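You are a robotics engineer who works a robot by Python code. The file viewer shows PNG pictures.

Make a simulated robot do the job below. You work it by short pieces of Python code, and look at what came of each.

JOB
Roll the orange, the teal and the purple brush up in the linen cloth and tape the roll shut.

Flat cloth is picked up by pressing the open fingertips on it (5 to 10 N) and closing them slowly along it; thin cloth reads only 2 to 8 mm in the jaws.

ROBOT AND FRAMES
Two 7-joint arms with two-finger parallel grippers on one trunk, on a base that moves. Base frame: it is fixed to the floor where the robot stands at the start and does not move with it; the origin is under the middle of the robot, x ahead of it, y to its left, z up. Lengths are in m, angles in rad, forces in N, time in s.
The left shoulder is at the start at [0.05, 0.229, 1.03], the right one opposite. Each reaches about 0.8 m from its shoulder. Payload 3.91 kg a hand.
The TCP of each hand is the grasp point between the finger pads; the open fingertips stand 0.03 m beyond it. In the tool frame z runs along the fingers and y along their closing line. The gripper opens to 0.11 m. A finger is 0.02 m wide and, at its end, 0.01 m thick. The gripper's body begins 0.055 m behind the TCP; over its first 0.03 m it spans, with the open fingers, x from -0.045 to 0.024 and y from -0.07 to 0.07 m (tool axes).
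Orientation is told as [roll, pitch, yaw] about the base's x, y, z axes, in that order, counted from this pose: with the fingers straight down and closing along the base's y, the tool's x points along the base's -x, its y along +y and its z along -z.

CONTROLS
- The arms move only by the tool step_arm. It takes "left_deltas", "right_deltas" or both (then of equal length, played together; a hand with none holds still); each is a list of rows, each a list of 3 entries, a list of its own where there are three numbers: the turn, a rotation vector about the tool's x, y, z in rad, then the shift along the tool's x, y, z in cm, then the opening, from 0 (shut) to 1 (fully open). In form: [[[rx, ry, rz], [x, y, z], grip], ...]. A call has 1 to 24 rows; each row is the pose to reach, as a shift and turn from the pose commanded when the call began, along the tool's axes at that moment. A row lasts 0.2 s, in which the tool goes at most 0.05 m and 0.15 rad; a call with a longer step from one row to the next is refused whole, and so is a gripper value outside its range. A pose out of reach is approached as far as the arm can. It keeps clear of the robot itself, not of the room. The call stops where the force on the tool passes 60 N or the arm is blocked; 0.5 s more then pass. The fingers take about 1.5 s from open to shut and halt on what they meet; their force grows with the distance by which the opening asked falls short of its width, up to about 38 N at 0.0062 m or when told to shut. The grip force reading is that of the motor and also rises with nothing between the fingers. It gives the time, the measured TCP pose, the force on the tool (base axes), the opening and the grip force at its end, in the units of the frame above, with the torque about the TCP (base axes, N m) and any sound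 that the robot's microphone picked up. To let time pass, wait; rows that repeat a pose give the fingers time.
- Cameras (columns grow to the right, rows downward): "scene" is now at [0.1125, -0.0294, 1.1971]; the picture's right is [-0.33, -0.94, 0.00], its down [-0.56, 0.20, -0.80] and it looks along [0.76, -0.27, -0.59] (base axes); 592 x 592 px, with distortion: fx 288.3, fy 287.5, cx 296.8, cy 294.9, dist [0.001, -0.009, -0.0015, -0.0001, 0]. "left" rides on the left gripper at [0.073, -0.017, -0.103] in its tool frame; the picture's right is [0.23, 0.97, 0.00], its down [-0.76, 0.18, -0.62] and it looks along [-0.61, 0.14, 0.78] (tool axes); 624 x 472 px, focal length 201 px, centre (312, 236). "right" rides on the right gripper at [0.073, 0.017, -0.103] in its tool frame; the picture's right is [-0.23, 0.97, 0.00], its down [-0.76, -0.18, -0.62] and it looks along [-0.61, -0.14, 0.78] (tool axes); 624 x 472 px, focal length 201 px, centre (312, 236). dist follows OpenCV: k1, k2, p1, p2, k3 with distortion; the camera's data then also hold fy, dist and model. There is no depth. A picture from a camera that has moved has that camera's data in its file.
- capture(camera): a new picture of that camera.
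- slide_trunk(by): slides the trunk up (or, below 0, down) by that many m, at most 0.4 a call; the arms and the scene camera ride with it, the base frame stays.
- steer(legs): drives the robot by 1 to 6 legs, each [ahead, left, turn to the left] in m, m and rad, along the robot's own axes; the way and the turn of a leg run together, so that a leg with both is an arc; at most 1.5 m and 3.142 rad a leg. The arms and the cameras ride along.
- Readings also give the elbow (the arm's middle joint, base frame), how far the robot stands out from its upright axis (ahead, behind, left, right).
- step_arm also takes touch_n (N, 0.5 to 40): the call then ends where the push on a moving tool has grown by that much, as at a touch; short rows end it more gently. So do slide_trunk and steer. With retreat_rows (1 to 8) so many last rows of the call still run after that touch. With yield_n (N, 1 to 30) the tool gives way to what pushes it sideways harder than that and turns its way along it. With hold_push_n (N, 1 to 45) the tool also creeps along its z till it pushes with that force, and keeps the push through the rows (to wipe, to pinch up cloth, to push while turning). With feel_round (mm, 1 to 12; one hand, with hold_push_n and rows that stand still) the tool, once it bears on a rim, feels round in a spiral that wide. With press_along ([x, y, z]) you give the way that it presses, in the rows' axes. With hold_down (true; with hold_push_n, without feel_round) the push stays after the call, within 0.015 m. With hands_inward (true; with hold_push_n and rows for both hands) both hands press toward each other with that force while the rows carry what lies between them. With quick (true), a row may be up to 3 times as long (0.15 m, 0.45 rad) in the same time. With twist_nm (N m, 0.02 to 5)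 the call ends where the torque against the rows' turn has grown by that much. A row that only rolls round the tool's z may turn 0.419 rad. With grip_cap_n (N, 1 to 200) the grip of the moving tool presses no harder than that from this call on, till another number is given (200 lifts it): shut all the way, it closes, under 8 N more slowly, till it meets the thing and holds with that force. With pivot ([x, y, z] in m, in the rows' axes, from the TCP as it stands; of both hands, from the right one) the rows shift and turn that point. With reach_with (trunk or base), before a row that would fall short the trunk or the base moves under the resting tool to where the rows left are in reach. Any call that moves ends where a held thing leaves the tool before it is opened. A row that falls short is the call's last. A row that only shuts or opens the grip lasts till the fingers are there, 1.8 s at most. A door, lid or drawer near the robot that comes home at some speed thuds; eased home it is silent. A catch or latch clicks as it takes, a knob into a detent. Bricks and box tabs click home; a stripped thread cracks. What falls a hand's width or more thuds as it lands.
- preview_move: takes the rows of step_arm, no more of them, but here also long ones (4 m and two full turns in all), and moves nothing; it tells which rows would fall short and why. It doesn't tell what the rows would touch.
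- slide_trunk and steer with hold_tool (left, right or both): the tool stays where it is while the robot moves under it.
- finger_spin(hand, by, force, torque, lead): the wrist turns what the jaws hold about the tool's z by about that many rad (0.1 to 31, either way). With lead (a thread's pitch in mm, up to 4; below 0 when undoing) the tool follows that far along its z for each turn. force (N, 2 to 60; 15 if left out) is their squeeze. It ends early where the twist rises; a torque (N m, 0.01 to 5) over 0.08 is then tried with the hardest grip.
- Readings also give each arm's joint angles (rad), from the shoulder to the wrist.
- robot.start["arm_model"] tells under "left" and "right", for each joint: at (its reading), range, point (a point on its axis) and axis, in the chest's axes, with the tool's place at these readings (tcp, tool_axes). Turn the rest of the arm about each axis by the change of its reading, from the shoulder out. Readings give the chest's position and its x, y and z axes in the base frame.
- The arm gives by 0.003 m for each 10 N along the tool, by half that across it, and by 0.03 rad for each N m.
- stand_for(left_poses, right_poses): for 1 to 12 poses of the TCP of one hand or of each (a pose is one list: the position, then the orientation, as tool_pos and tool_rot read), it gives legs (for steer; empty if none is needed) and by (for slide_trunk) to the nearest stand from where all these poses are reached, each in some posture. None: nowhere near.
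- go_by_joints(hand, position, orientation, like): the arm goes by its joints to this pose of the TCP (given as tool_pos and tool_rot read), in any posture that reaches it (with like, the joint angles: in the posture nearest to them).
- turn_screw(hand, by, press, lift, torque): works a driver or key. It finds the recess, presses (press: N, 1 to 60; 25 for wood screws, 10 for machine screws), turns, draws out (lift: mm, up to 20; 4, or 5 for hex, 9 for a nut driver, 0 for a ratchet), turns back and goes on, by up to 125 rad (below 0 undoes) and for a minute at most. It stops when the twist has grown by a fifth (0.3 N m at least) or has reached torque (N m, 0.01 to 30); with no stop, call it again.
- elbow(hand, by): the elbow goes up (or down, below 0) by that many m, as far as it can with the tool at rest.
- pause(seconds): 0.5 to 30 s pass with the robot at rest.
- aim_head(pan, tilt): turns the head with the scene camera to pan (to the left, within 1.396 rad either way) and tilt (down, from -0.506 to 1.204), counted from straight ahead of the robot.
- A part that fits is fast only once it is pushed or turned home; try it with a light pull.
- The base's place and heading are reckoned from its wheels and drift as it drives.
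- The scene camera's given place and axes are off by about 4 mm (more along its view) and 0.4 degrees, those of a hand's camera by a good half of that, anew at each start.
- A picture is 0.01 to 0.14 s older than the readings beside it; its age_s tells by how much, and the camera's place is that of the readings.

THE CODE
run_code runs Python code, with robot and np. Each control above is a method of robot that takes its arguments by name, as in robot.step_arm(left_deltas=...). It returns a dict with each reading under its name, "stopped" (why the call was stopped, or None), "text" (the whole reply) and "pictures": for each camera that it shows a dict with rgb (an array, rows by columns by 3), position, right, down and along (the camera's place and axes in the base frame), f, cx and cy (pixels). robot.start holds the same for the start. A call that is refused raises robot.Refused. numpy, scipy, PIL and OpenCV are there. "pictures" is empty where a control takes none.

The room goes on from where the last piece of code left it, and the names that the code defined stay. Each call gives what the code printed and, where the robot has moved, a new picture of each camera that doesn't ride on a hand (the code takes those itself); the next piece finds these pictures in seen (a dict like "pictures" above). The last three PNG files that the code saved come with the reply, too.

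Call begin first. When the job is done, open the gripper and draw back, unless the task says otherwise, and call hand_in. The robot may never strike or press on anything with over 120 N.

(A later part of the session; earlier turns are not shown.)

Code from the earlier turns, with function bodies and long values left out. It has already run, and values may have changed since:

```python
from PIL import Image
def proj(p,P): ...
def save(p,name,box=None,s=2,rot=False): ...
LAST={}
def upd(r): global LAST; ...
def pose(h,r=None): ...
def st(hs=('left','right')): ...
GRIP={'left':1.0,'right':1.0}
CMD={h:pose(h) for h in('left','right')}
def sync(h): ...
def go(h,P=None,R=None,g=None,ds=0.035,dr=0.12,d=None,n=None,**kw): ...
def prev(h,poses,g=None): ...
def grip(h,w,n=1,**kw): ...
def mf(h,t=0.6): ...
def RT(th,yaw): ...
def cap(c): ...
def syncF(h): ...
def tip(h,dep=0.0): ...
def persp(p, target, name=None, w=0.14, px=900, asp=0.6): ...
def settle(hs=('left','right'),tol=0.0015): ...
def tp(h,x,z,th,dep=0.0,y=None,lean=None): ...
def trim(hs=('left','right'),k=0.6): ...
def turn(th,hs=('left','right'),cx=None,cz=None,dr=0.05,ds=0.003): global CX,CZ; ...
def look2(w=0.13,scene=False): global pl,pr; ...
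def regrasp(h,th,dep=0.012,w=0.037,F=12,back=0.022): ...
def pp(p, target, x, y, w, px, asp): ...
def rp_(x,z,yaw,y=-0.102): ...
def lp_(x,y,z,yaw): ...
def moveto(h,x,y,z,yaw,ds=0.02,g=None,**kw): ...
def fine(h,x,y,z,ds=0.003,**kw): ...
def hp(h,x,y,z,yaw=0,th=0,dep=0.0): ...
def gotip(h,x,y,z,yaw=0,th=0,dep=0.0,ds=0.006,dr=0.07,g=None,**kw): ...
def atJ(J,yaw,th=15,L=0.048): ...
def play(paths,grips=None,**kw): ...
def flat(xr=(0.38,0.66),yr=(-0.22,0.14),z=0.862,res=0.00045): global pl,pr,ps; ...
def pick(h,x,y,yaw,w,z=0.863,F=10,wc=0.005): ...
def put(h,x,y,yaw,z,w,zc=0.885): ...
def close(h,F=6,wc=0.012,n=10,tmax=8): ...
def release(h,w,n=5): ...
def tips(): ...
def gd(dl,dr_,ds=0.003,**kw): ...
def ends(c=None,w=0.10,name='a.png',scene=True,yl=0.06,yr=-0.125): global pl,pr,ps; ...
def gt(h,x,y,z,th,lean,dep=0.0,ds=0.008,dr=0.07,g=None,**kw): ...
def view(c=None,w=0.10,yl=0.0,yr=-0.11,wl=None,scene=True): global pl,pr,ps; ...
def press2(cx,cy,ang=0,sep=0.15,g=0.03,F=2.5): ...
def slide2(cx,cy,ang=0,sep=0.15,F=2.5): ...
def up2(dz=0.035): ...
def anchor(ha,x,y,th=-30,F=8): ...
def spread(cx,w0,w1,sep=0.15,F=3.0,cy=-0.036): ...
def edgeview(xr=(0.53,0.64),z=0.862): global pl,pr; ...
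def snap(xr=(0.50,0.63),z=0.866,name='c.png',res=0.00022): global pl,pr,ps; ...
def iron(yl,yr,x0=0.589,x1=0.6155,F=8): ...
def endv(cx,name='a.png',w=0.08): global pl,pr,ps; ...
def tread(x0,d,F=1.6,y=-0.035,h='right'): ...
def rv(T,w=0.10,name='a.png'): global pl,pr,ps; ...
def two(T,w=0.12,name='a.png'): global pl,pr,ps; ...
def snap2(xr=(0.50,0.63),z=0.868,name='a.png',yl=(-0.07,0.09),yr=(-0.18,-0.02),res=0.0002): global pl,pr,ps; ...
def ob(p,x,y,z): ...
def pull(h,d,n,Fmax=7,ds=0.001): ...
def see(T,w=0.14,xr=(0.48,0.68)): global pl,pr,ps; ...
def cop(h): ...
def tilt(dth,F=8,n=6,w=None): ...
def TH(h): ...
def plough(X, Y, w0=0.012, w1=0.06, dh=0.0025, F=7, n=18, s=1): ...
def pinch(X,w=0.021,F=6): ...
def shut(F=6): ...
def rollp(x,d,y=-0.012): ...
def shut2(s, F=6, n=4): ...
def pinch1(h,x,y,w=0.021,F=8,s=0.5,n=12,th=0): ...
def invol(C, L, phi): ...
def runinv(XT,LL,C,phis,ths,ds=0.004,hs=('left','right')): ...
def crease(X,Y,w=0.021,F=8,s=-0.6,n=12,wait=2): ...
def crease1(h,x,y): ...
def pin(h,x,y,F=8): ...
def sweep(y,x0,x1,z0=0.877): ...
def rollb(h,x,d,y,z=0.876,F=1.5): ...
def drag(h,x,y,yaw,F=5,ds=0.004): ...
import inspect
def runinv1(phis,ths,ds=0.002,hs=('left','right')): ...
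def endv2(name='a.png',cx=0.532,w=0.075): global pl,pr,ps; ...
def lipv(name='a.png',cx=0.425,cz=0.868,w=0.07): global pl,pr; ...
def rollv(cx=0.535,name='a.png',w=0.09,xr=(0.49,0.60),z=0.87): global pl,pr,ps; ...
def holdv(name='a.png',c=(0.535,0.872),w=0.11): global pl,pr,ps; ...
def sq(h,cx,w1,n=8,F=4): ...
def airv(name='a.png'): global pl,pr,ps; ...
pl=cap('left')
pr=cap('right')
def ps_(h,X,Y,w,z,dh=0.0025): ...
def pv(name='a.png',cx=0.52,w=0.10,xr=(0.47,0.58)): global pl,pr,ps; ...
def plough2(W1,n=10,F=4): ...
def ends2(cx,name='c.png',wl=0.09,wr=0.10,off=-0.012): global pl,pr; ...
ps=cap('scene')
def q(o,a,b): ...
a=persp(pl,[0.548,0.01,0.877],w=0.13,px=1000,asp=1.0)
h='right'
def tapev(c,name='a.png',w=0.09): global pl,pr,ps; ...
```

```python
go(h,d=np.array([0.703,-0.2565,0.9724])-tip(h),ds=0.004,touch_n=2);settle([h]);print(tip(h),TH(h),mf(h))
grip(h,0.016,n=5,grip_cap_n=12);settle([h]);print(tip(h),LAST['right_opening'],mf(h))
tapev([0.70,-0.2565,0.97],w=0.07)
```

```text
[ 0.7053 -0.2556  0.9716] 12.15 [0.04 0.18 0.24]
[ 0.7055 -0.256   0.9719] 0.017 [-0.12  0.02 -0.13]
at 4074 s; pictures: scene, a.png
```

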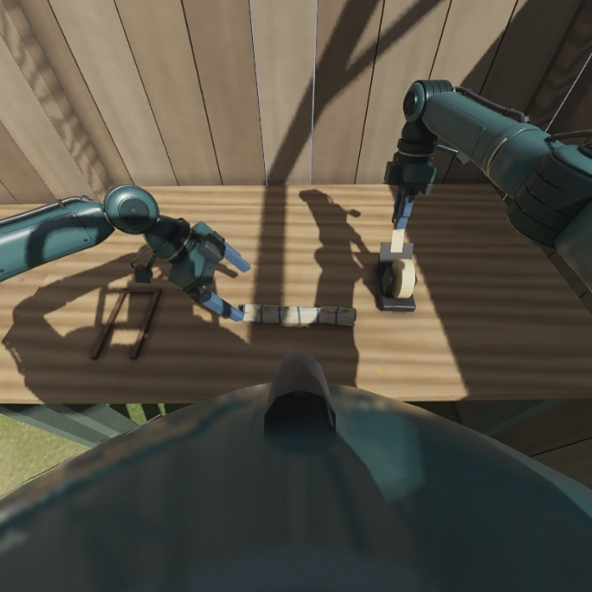

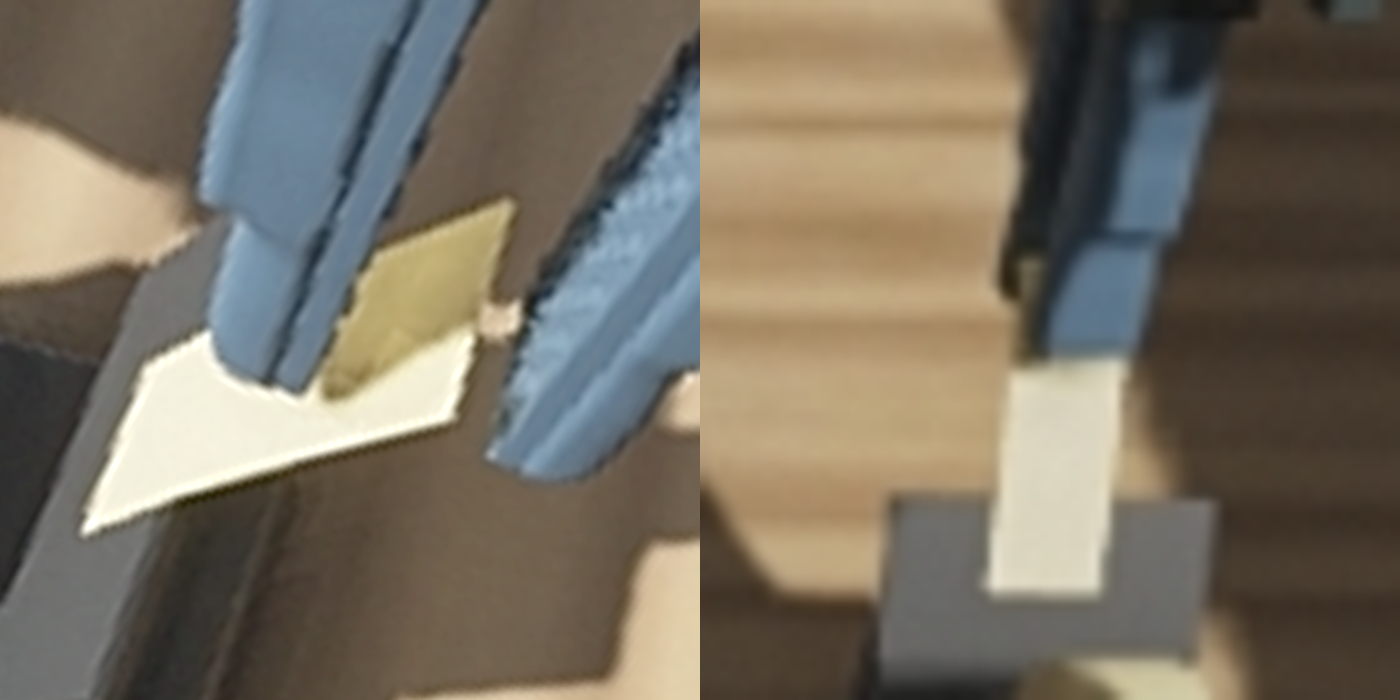

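```python
n=5
play({h:[(CMD[h][0]+[-0.002*min(1,(k+1)/n),0,0],CMD[h][1]) for k in range(n+3)]},{h:[0.016/0.11*max(0,1-(k+1)/n) for k in range(n+3)]},grip_cap_n=20);settle([h])
print(tip(h),LAST['right_opening'],LAST['right_gripper_force'],mf(h))
tapev([0.695,-0.2565,0.963],w=0.07)
```

```text
[ 0.7039 -0.2563  0.9714] 0.0017 19.4 [-0.02  0.05  0.05]
at 4077 s; pictures: scene, a.png
```

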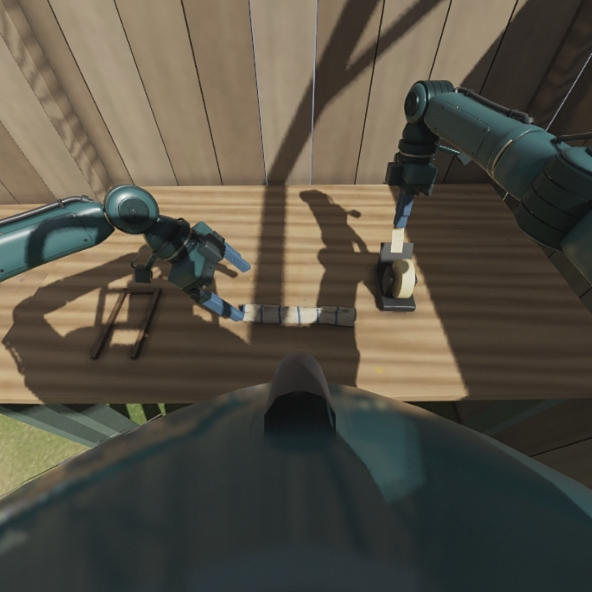

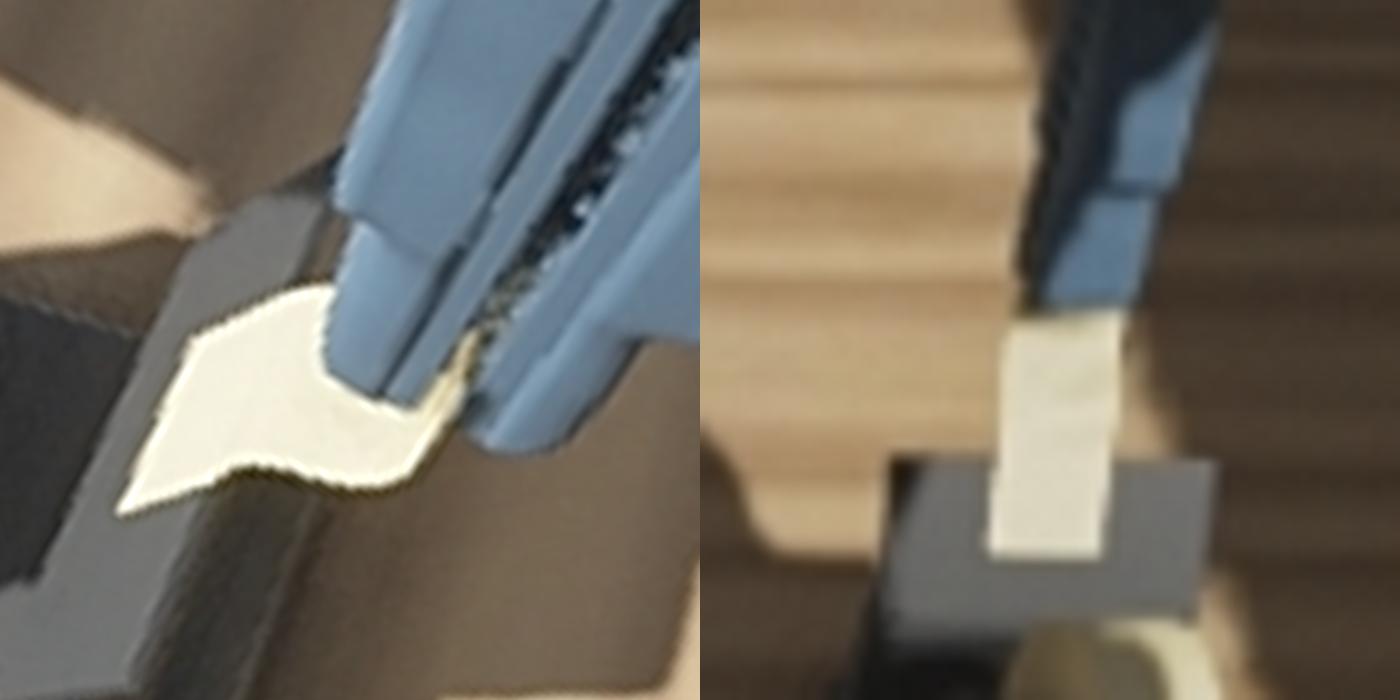

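```python
t0=tip(h);ims=[]
for x,z in [(0.692,0.979),(0.678,0.985),(0.664,0.987),(0.652,0.987)]:
    go(h,d=np.array([x,t0[1],z])-tip(h),ds=0.003,touch_n=5);F=mf(h);print(tip(h),F,LAST['right_opening'])
    pr=cap('right');ims.append(persp(pr,[0.675,-0.2565,0.958],w=0.08,px=500,asp=1.0))
    if np.linalg.norm(F)>4: break
Image.fromarray(np.hstack(ims)).save('b.png')
tapev([0.67,-0.2565,0.958],w=0.08)
```

```text
[ 0.6915 -0.2559  0.9793] [ 0.33 -0.31 -0.04] 0.0017
[ 0.6784 -0.2567  0.984 ] [-0.05  0.06 -0.78] 0.0017
[ 0.6637 -0.2563  0.9859] [-0.06 -0.45 -1.57] 0.0017
[ 0.6502 -0.2561  0.9903] [0.1  0.05 0.13] 0.0017
at 4085 s; pictures: scene, b.png, a.png
```

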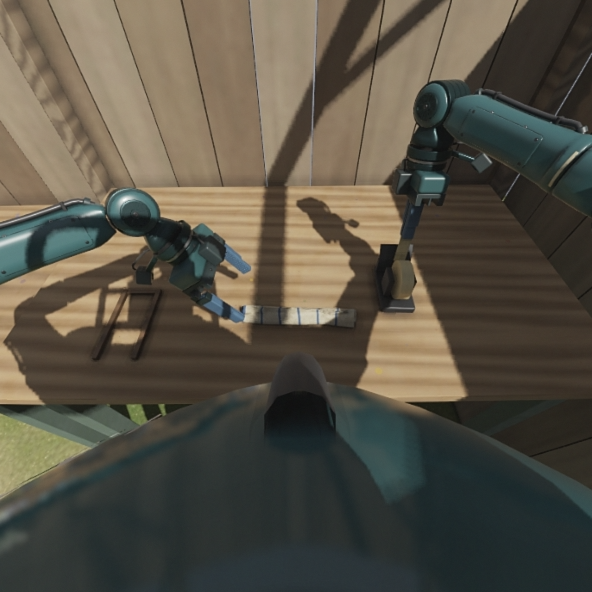

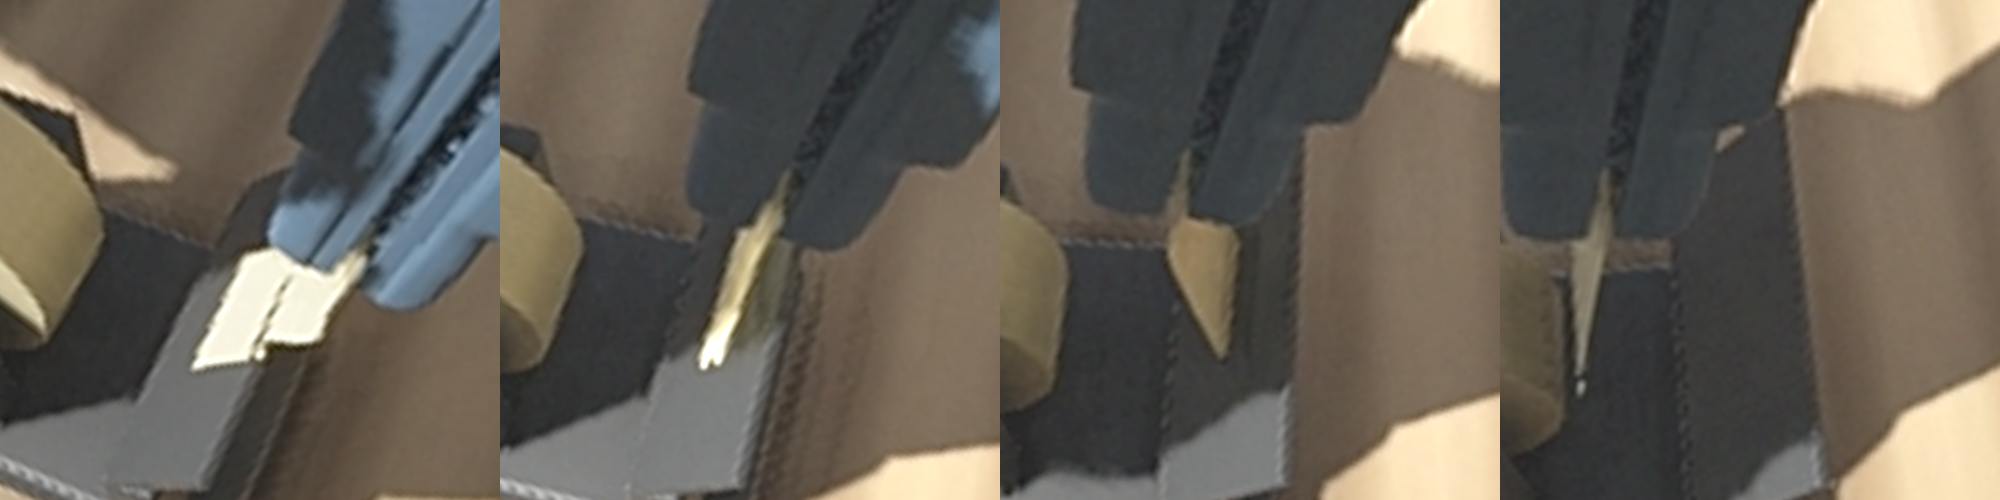

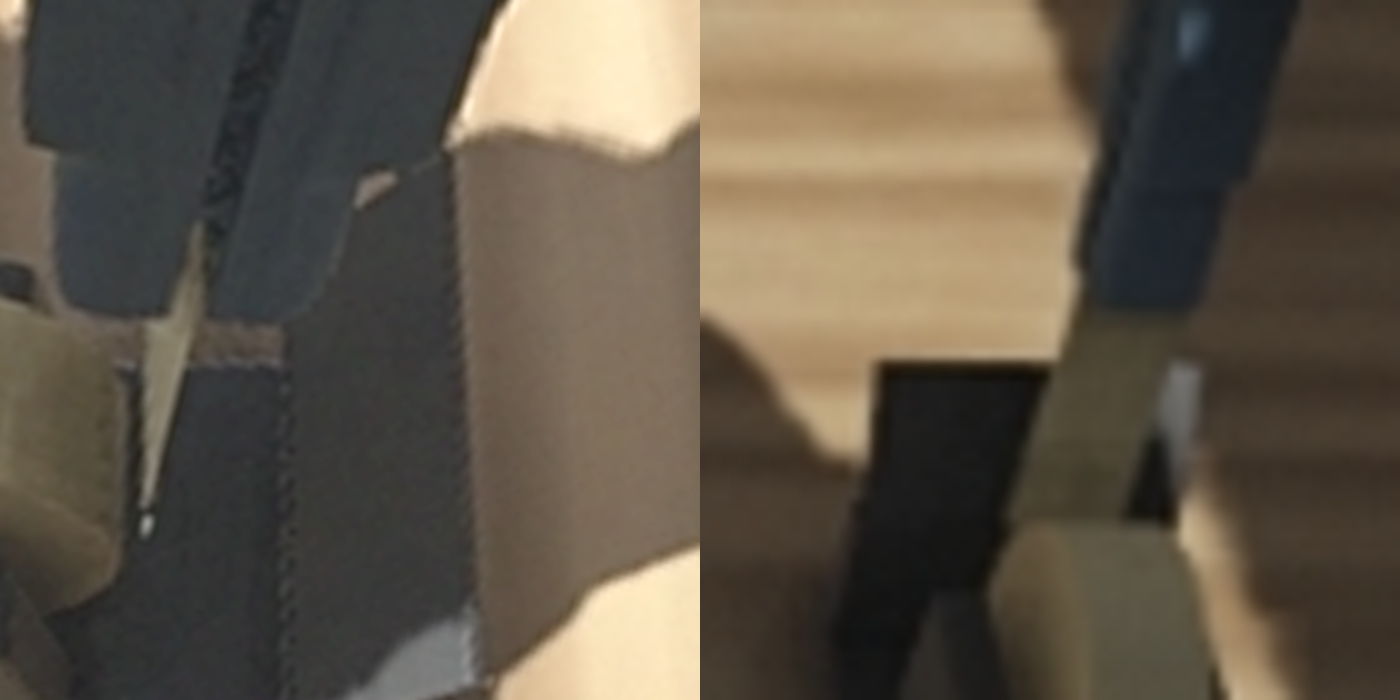

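```python
sync(h)
go(h,d=[0.004,0,0.06],ds=0.006)
gt(h,0.56,-0.15,1.04,0,0,ds=0.012,dr=0.04)
gt(h,0.48,-0.07,1.0,0,0,ds=0.012,dr=0.04)
gt(h,0.48,-0.05,0.955,0,0,ds=0.008,dr=0.04)
gt('left',0.53,0.075,0.95,0,55,g=0.105,ds=0.012)
settle();print(tips(),LAST['right_opening'])
t=tip(h);c=[t[0],t[1],t[2]-0.025]
pl=cap('left');pr=cap('right');ps=cap('scene')
u,v=proj(ps,c).astype(int);b=np.array(Image.fromarray(ps['rgb']).crop((u-30,v-30,u+30,v+30)).resize((600,600),Image.BICUBIC))
Image.fromarray(np.hstack([persp(pl,c,w=0.1,px=600,asp=1.0),persp(pr,c,w=0.08,px=600,asp=1.0),b])).save('a.png')
```

```text
{'left': array([0.5306, 0.0737, 0.9502]), 'right': array([ 0.4814, -0.0512,  0.9537])} 0.0017
at 4097 s; pictures: scene, a.png
```

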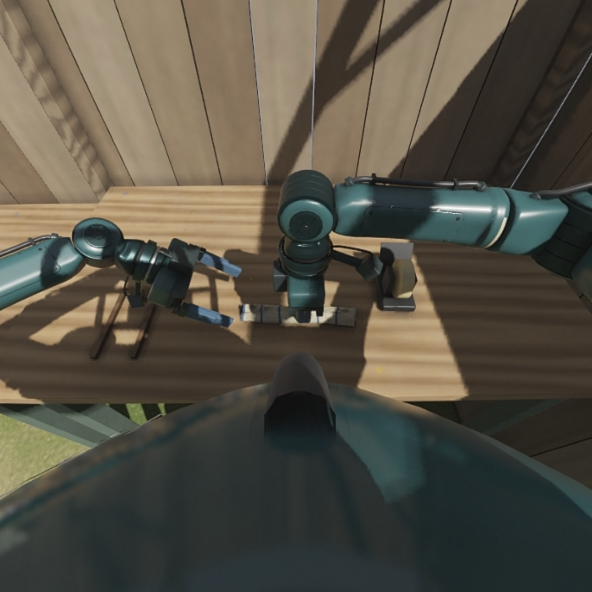

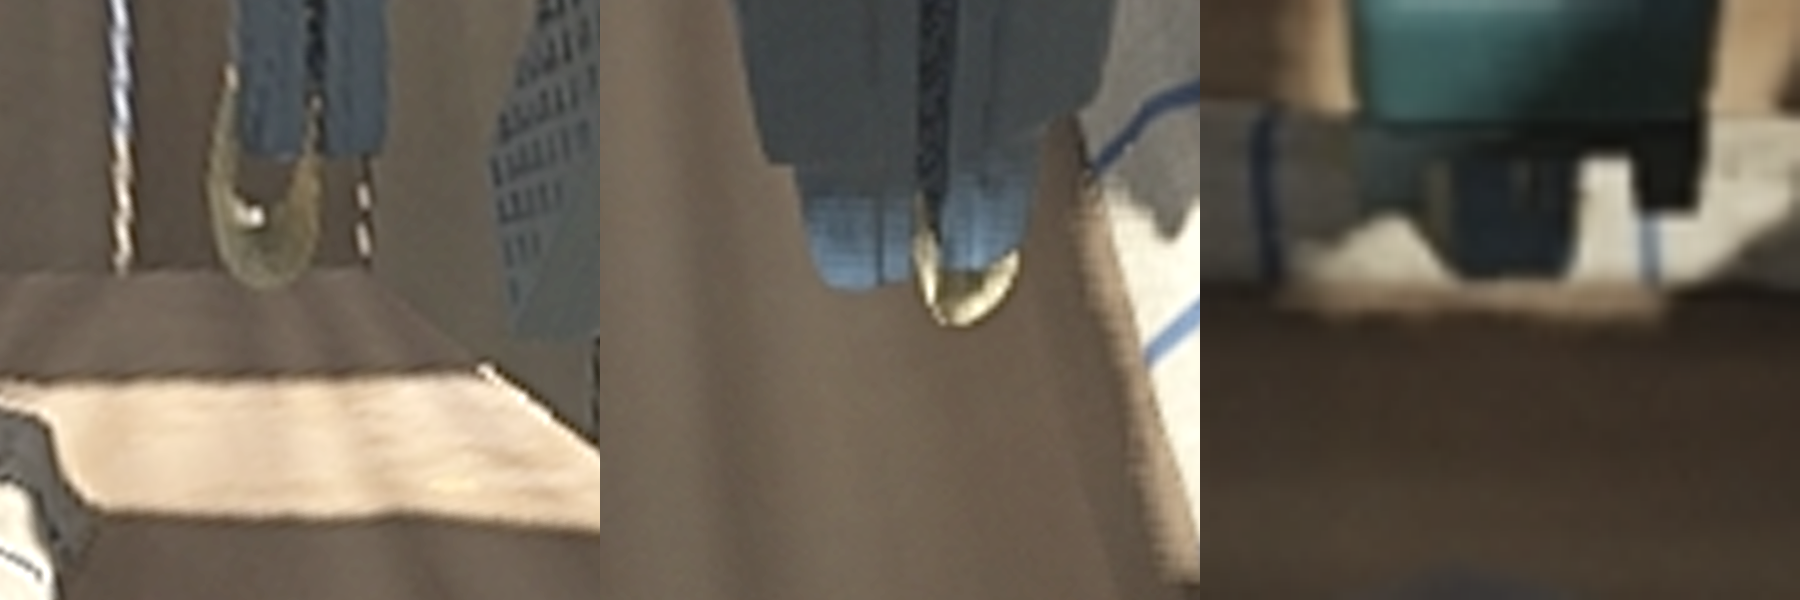

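```python
gt(h,0.48,-0.05,0.99,0,0,ds=0.008,dr=0.04)
gt('left',0.50,0.02,1.005,0,72,g=0.105,ds=0.012);settle()
t=tip(h);c=[t[0]+0.005,t[1],t[2]-0.003];v1=cap('left');print(v1['position'],t)
gt('left',0.56,0.02,1.005,0,72,g=0.105,ds=0.012);settle()
v2=cap('left');print(v2['position']);pr=cap('right')
Image.fromarray(np.hstack([persp(v1,c,w=0.06,px=600,asp=1.2),persp(v2,c,w=0.06,px=600,asp=1.2),persp(pr,c,w=0.05,px=600,asp=1.2)])).save('a.png')
```

```text
[0.47963907 0.16659966 0.97680244] [ 0.4793 -0.0513  0.9873]
[0.54137654 0.16644486 0.97570244]
at 4103 s; pictures: scene, a.png
```

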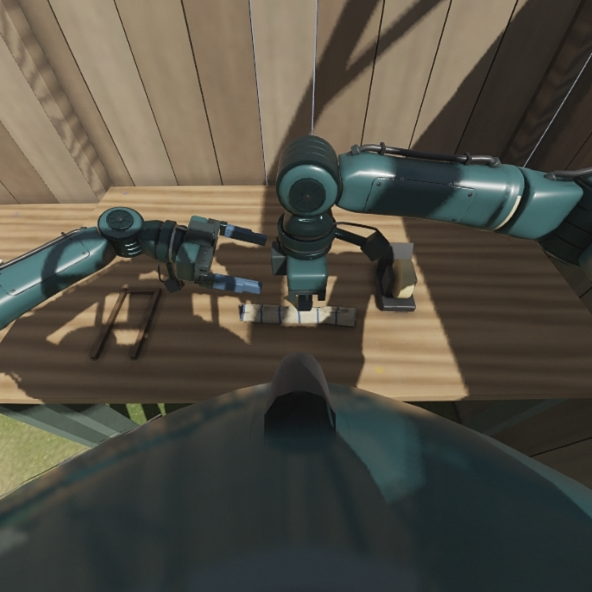

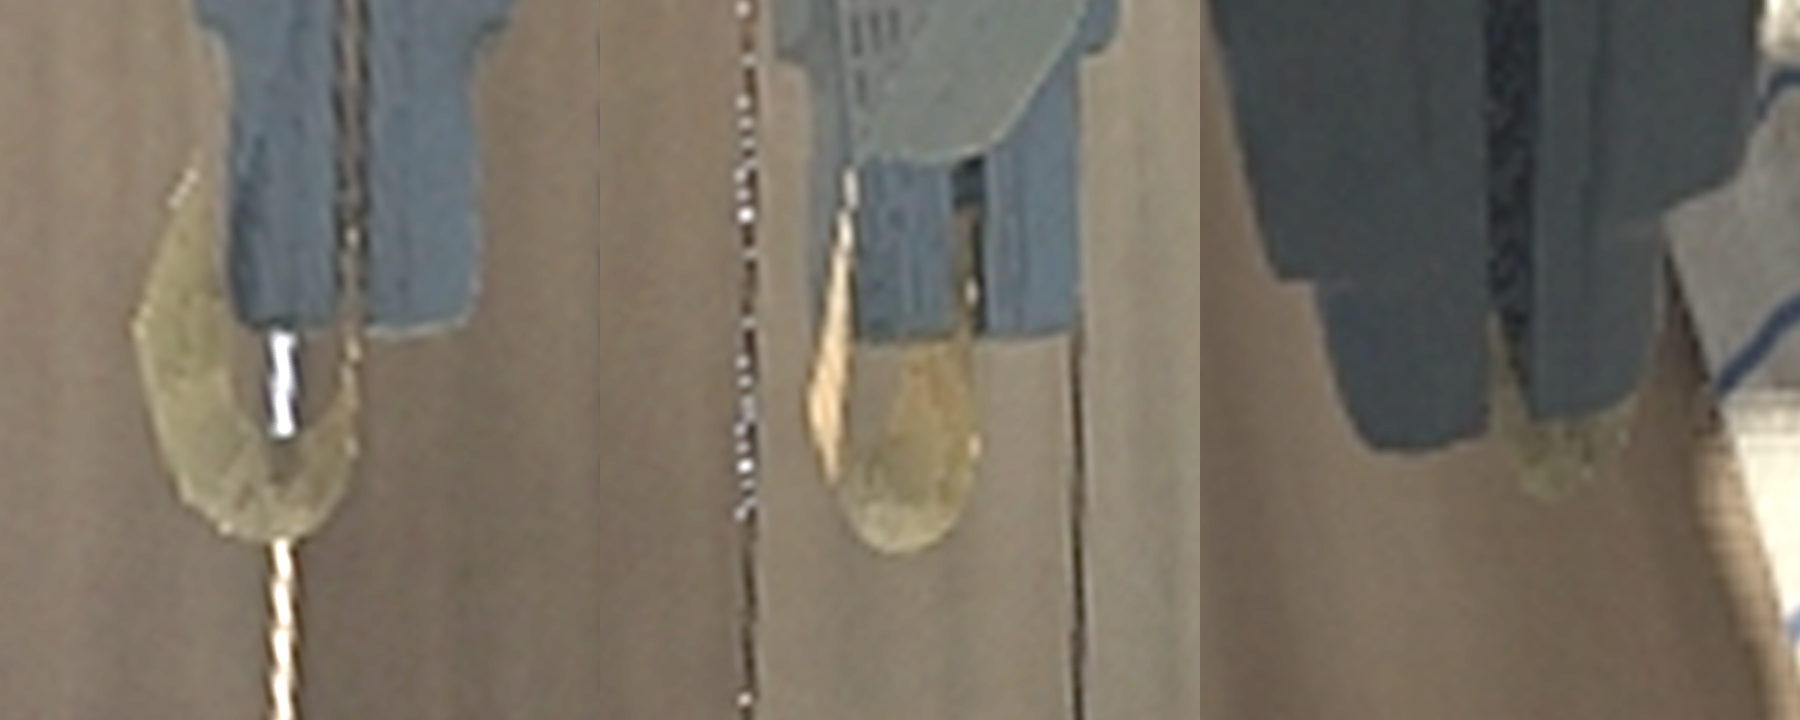

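```python
gt('left',0.50,0.04,1.0,0,72,g=0.108,ds=0.012)
gt(h,0.48,-0.05,1.02,0,0,ds=0.008,dr=0.04)
gt('left',0.49,-0.045,1.005,0,72,g=0.108,ds=0.008,touch_n=3);settle()
t=tip(h);c=[t[0]+0.005,t[1],t[2]-0.002];V={}
V[0]=(cap('left'),pose(h));print(V[0][0]['position'],tips())
Image.fromarray(persp(V[0][0],c,w=0.06,px=800,asp=1.1)).save('a.png');save(V[0][0],'b.png',s=2)
```

```text
[0.47142265 0.1002861  0.97670061] {'left': array([ 0.4925, -0.0475,  1.0051]), 'right': array([ 0.4804, -0.0515,  1.0189])}
at 4110 s; pictures: scene, a.png, b.png
```

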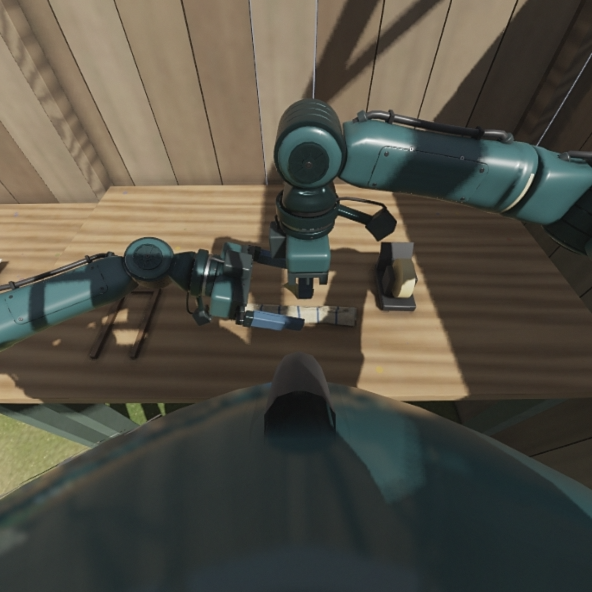

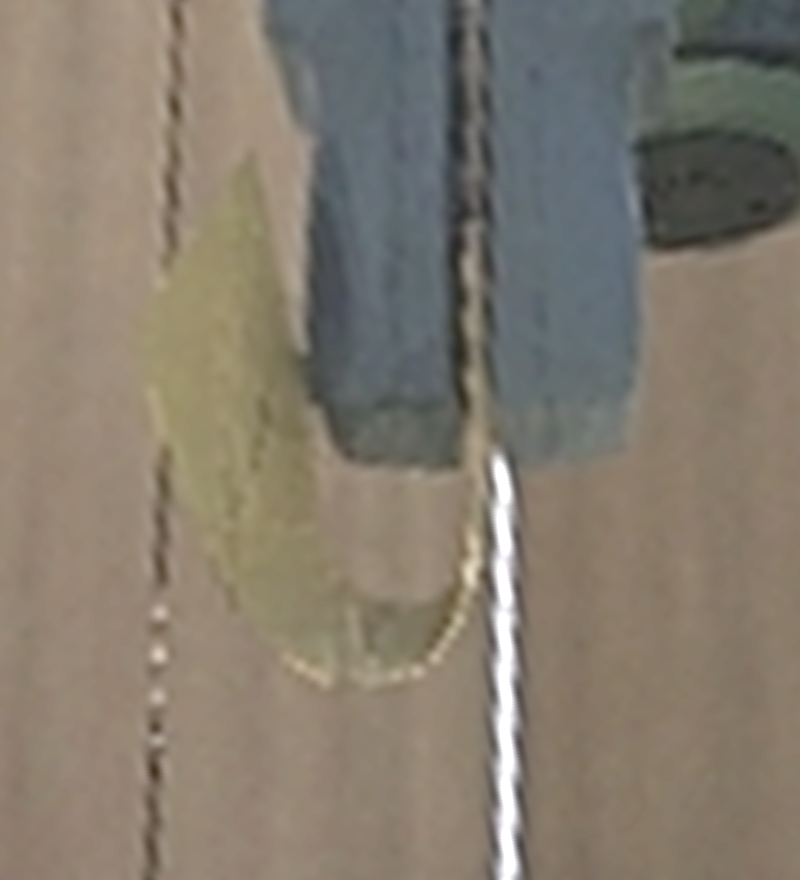

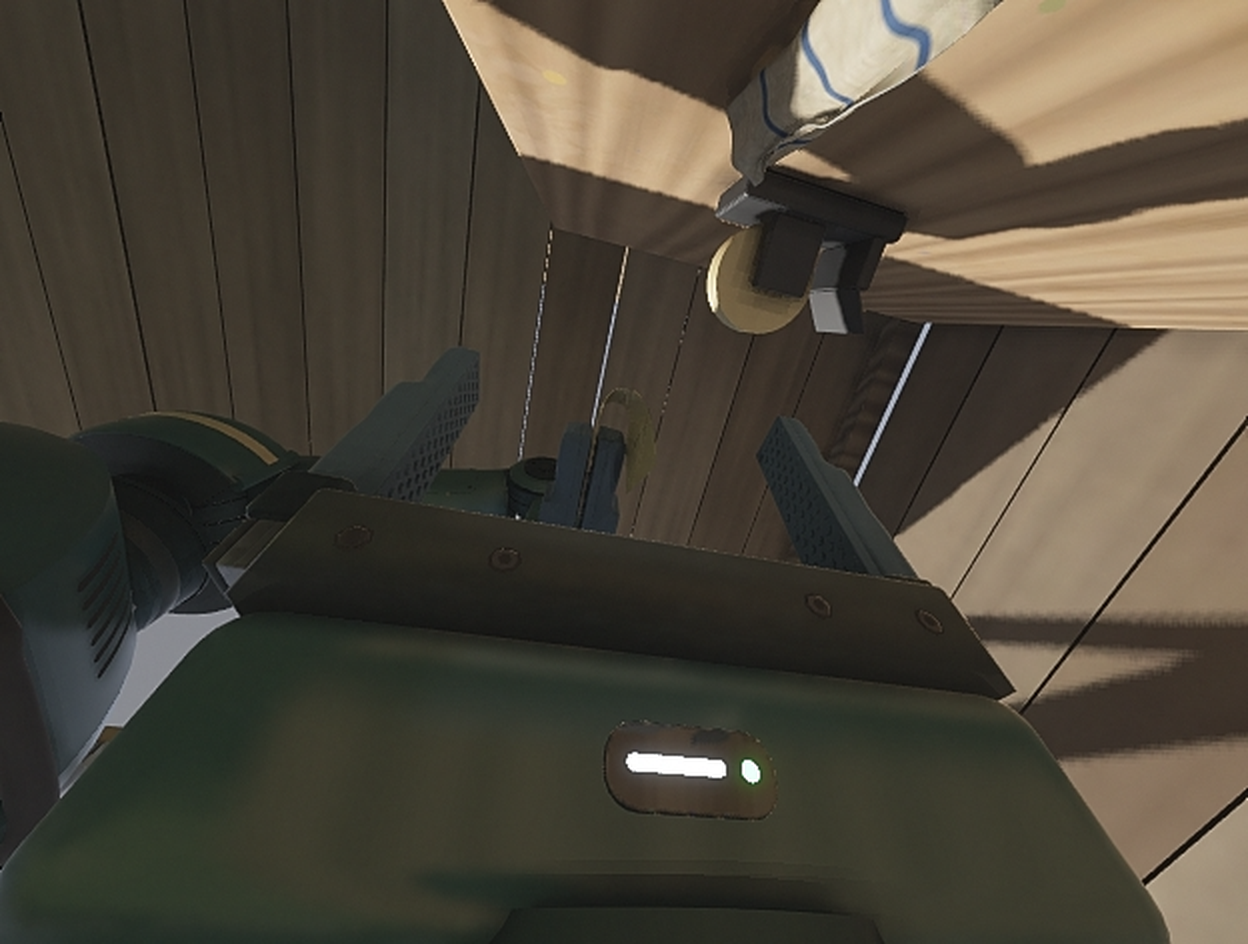

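```python
ims=[persp(V[0][0],c,w=0.07,px=500,asp=1.2)]
for yaw in (45,90):
    moveto(h,0.48,-0.05,1.02,yaw,ds=0.01,dr=0.05) if False else go(h,*rp_(0.48,1.02,yaw,-0.05),ds=0.01,dr=0.05)
    settle([h]);t=tip(h);V[yaw]=(cap('left'),pose(h));print(t)
    ims.append(persp(V[yaw][0],[t[0],t[1],t[2]-0.002],w=0.07,px=500,asp=1.2))
Image.fromarray(np.hstack(ims)).save('a.png')
```

```text
[ 0.4817 -0.0507  1.0176]
[ 0.4797 -0.0504  1.0181]
at 4118 s; pictures: scene, a.png
```

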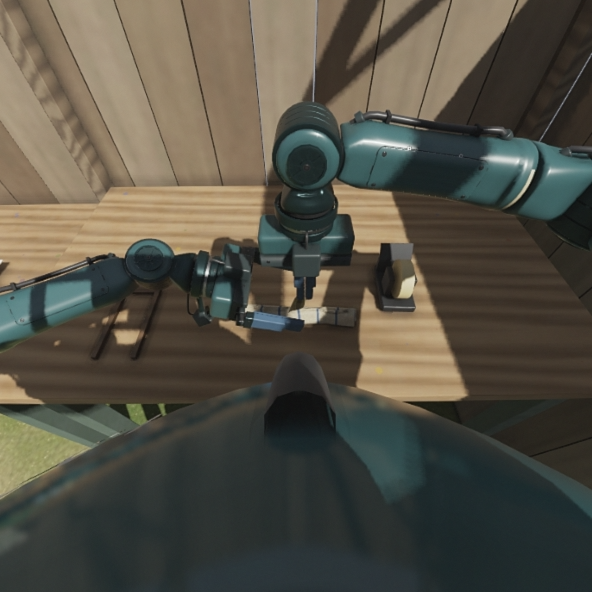

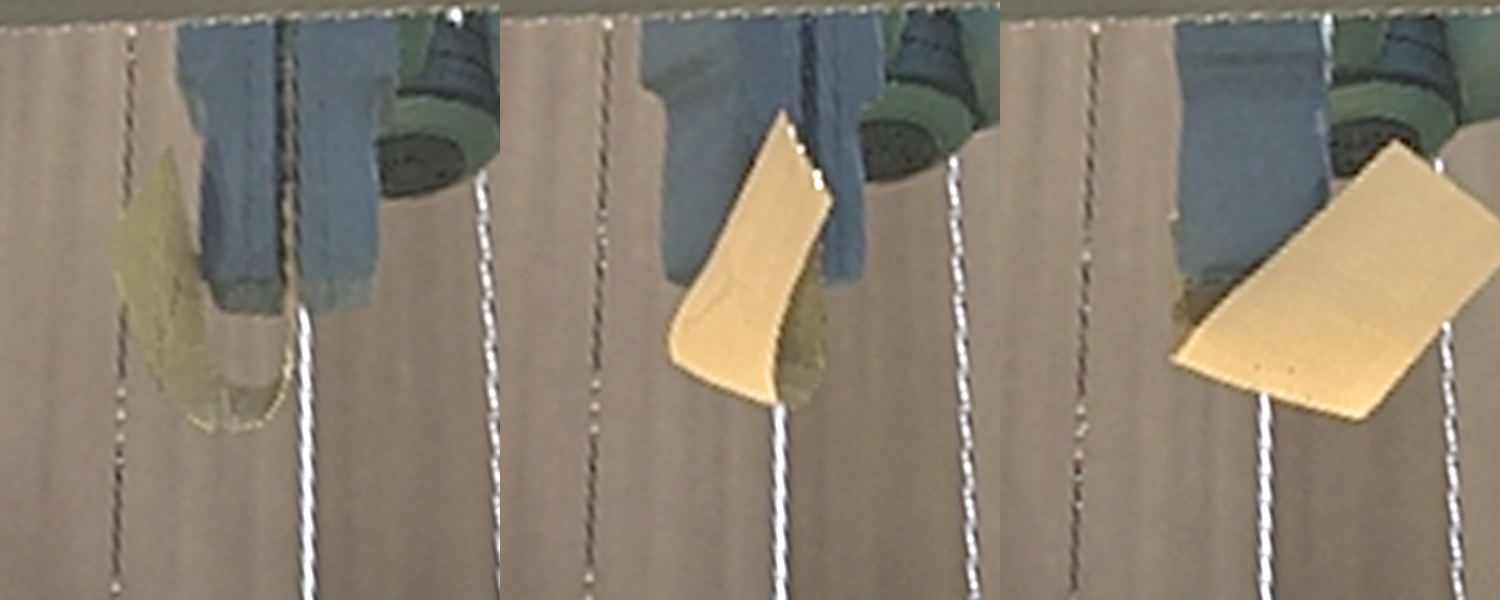

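```python
def pray(p,target,w,px,asp,a,b):
    o=p['position'];ax=np.array(target,float)-o;ax/=np.linalg.norm(ax)
    r=np.cross(ax,[0,0,1.]);r/=np.linalg.norm(r);d=np.cross(ax,r)
    Q=np.array(target)+(a/(px-1)-0.5)*w*r+(b/(int(px*asp)-1)-0.5)*w*asp*d
    v=Q-o;return o,v/np.linalg.norm(v)
def tri_r(R_):
    A=np.zeros((3,3));b=np.zeros(3)
    for o,d in R_:
        M=np.eye(3)-np.outer(d,d);A+=M;b+=M@o
    P=np.linalg.solve(A,b);return P,[round(float(np.linalg.norm(np.cross(P-o,d))),4) for o,d in R_]
R0=rp_(0,0,0,0)[1]
def inhand(yaw,o,d):
    P,R=V[yaw][1];T=P+0.03*R[:,2];M=R0@R.T
    return M@(o-T),M@d
tg={}
for y_ in V:
    P,R=V[y_][1];T=(P+0.03*R[:,2]).round(4);tg[y_]=[T[0]+(0.005 if y_==0 else 0),T[1],T[2]-0.002]
ims=[persp(V[y_][0],tg[y_],w=0.09,px=630,asp=0.9) for y_ in V];Image.fromarray(np.hstack(ims)).save('a.png')
for n,pts in {'A':{0:(167,147),45:(283,110),90:(395,140)},'B':{0:(113,240),45:(330,200)}}.items():
    print(n,tri_r([inhand(y_,*pray(V[y_][0],tg[y_],0.07,500,1.2,*ab)) for y_,ab in pts.items()]))
```

```text
A (array([0.01364351, 0.02020374, 0.01487147]), [0.0018, 0.0014, 0.0009])
B (array([ 0.01777605,  0.03313383, -0.00186136]), [0.0016, 0.0016])
at 4118 s; pictures: a.png
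```

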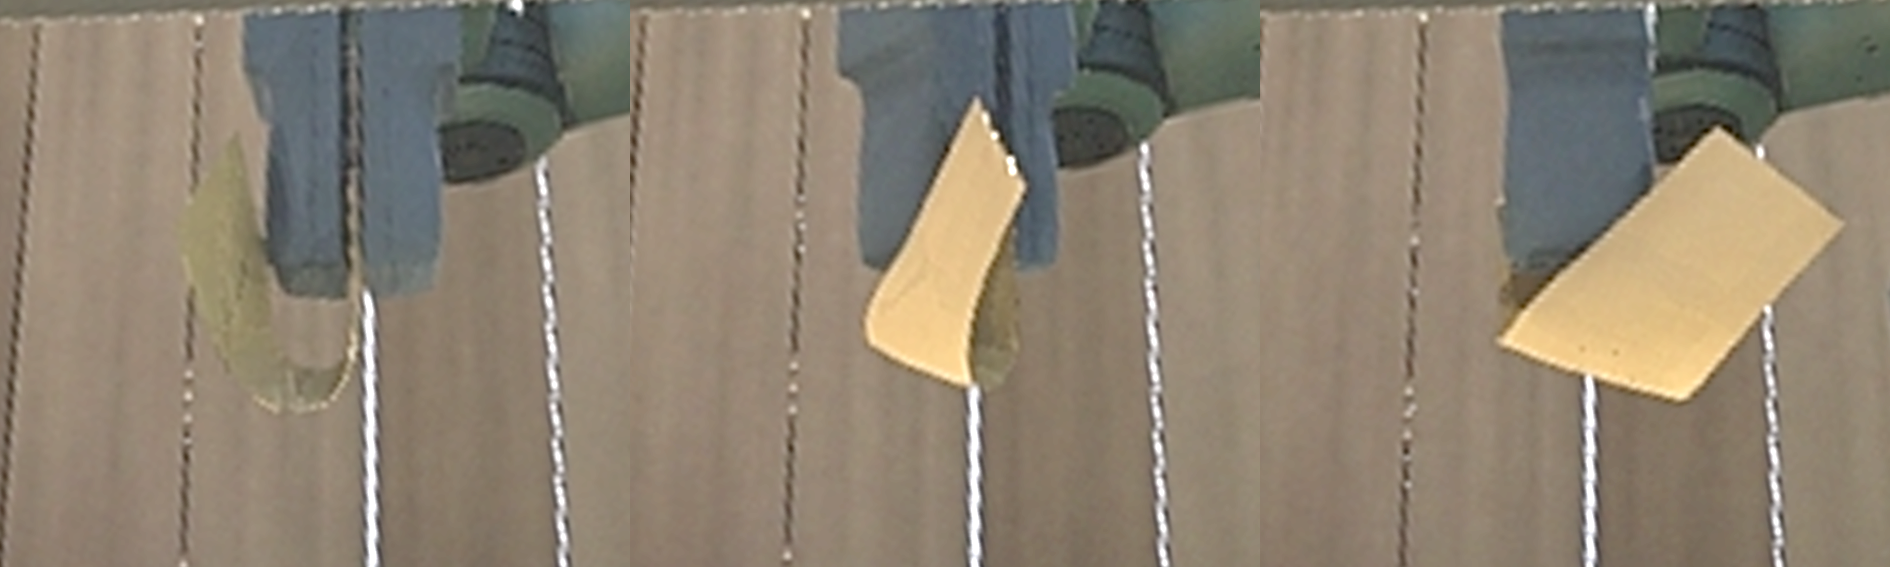

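```python
gt('left',0.49,0.04,1.02,0,70,g=0.108,ds=0.008)
go(h,*rp_(0.48,1.02,0,-0.05),ds=0.01,dr=0.05);settle([h]);T=tip('right');print(T)
gt('left',T[0]+0.016,T[1]+0.05,T[2]+0.011,0,70,g=0.02,ds=0.008,grip_cap_n=8);settle();trim(['left'],0.6)
print(tips())
def tv(name='a.png',w=0.08,off=(0.01,0.02,0.0)):
    global pl,pr,ps
    pl=cap('left');pr=cap('right');ps=cap('scene');c=tip('right')+off
    u,v=proj(ps,c).astype(int);b=np.array(Image.fromarray(ps['rgb']).crop((u-35,v-35,u+35,v+35)).resize((600,600),Image.BICUBIC));b=(255*(b/255.)**0.65).astype(np.uint8)
    Image.fromarray(np.hstack([persp(pl,c,w=w,px=600,asp=1.0),persp(pr,c,w=w,px=600,asp=1.0),b])).save(name)
tv()
```

```text
OFF left [ 0.      0.0002 -0.0004] 1.573
Traceback (most recent call last):
  File "code389", line 1, in <module>
    gt('left',0.49,0.04,1.02,0,70,g=0.108,ds=0.008)
    ~~^^^^^^^^^^^^^^^^^^^^^^^^^^^^^^^^^^^^^^^^^^^^^
  File "code121", line 4, in gt
    return play({h:[(p-r@o,r) for p,r in interp(P0+R0@o,R0,P+R@o,R,n)]},{h:None if g is None else g/0.11},**kw)
  File "code98", line 19, in play
    if bad: raise RuntimeError('fell short: '+r['text'][:600])
            ^^^^^^^^^^^^^^^^^^^^^^^^^^^^^^^^^^^^^^^^^^^^^^^^^^
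RuntimeError: fell short: time: 4123.2
left_tool_pos: [0.6703, -0.1577, 1.0299]
left_tool_rot: [-1.228, 0.002, -0.197]
left_force: [1.3, -1.0, 0.8]
left_moment: [0.03, 0.0, -0.01]
left_opening: 0.1079
left_gripper_force: 0.1
left_joint angles: [1.073, 1.121, -1.396, 1.984, 2.498, -0.7, 0.155]
left_elbow: [0.5431, 0.2667, 1.1505]
right_tool_pos: [0.6369, -0.272, 1.0481]
right_tool_rot: [0.006, -0.002, 2.943]
right_force: [1.0, 0.2, -0.2]
right_moment: [-0.02, 0.02, -0.05]
right_opening: 0.0017
right_gripper_force: 20.5
right_joint angles: [1.499, 0.318, -1.433, 1.857, 1.538, -1.705, -1.607]
right_elbow: [0.5465, -0.5517
at 4123 s; pictures: scene
```

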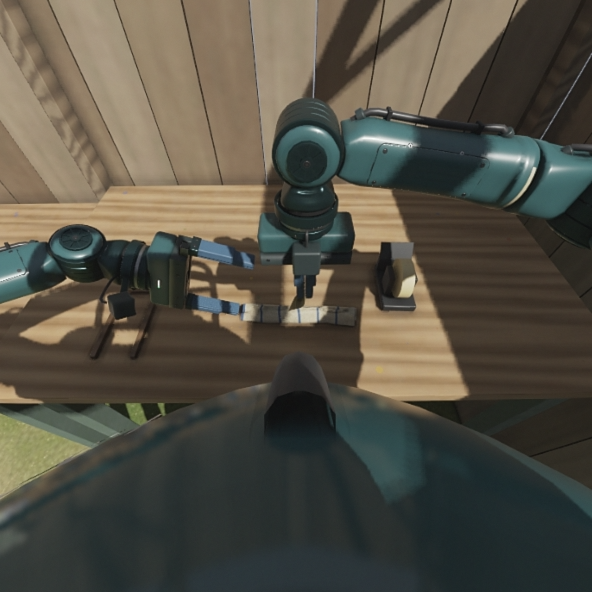

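```python
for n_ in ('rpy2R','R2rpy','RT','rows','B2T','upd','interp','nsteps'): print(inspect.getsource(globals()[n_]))
Rh0=R0.copy();R0=np.diag([-1.,1.,-1.])
import types
used=set()
for k_,f_ in list(globals().items()):
    if isinstance(f_,types.FunctionType):
        st_=[f_.__code__]
        while st_:
            co=st_.pop();used|=set(co.co_names);st_+=[c_ for c_ in co.co_consts if isinstance(c_,types.CodeType)]
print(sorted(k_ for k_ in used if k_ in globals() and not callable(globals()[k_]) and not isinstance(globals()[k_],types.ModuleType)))
st();print(pose('right')[1].round(2),CMD['right'][1].round(2),pose('left')[1].round(2),sep='\n')
```

```text
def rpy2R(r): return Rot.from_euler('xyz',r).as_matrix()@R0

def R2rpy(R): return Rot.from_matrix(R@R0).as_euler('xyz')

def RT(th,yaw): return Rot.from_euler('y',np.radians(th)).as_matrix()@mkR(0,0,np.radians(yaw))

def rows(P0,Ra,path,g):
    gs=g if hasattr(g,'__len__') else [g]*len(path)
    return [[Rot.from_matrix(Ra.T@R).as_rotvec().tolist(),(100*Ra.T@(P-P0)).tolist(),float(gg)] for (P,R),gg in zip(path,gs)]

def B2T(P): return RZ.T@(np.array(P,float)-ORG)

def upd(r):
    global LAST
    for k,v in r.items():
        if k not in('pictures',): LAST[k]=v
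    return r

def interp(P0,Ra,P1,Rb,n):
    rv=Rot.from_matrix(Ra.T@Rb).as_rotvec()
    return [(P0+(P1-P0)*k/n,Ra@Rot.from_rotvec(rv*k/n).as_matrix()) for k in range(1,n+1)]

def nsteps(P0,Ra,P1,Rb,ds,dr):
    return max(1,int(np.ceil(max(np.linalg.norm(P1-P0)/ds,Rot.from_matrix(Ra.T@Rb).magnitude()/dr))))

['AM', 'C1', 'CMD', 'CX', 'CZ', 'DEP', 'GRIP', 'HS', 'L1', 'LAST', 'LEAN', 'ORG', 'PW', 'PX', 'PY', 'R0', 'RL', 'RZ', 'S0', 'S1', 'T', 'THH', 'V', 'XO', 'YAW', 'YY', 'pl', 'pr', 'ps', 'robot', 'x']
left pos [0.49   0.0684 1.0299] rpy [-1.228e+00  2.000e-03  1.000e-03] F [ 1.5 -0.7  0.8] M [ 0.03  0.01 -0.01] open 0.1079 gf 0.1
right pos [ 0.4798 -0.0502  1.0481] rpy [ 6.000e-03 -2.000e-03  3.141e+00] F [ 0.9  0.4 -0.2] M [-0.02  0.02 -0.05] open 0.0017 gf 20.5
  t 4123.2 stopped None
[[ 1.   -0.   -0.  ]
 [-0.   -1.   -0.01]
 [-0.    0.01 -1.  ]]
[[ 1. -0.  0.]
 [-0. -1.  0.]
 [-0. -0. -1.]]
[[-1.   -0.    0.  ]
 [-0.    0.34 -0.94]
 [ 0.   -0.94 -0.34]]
at 4123 s; pictures: none, as the robot has not moved
```

```python
sync('left')
print(RT(0,90).round(2),rp_(0,0,0,0)[1].round(2)==Rh0.round(2))
go('left',d=[0,0.02,0],ds=0.01)
gt('left',0.49,0.06,1.02,0,70,g=0.06,ds=0.008,dr=0.08)
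h='right'
go(h,*rp_(0.48,1.02,0,-0.05),ds=0.01,dr=0.05);settle([h]);TR=tip('right');print(TR)
gt('left',TR[0]+0.016,TR[1]+0.052,TR[2]+0.012,0,70,g=0.02,ds=0.008,grip_cap_n=8);settle();trim(['left'],0.6)
print(tips())
def tv(name='a.png',w=0.08,off=(0.01,0.02,0.0)):
    global pl,pr,ps
    pl=cap('left');pr=cap('right');ps=cap('scene');c=tip('right')+off
    u,v=proj(ps,c).astype(int);b=np.array(Image.fromarray(ps['rgb']).crop((u-35,v-35,u+35,v+35)).resize((600,600),Image.BICUBIC));b=(255*(b/255.)**0.65).astype(np.uint8)
    Image.fromarray(np.hstack([persp(pl,c,w=w,px=600,asp=1.0),persp(pr,c,w=w,px=600,asp=1.0),b])).save(name)
tv()
```

```text
[[-0. -1.  0.]
 [-1.  0.  0.]
 [ 0.  0. -1.]] [[ True  True  True]
 [ True  True  True]
 [ True  True  True]]
[ 0.4814 -0.0493  1.0186]
{'left': array([0.4966, 0.0019, 1.0322]), 'right': array([ 0.4814, -0.0493,  1.0186])}
at 4139 s; pictures: scene, a.png
```

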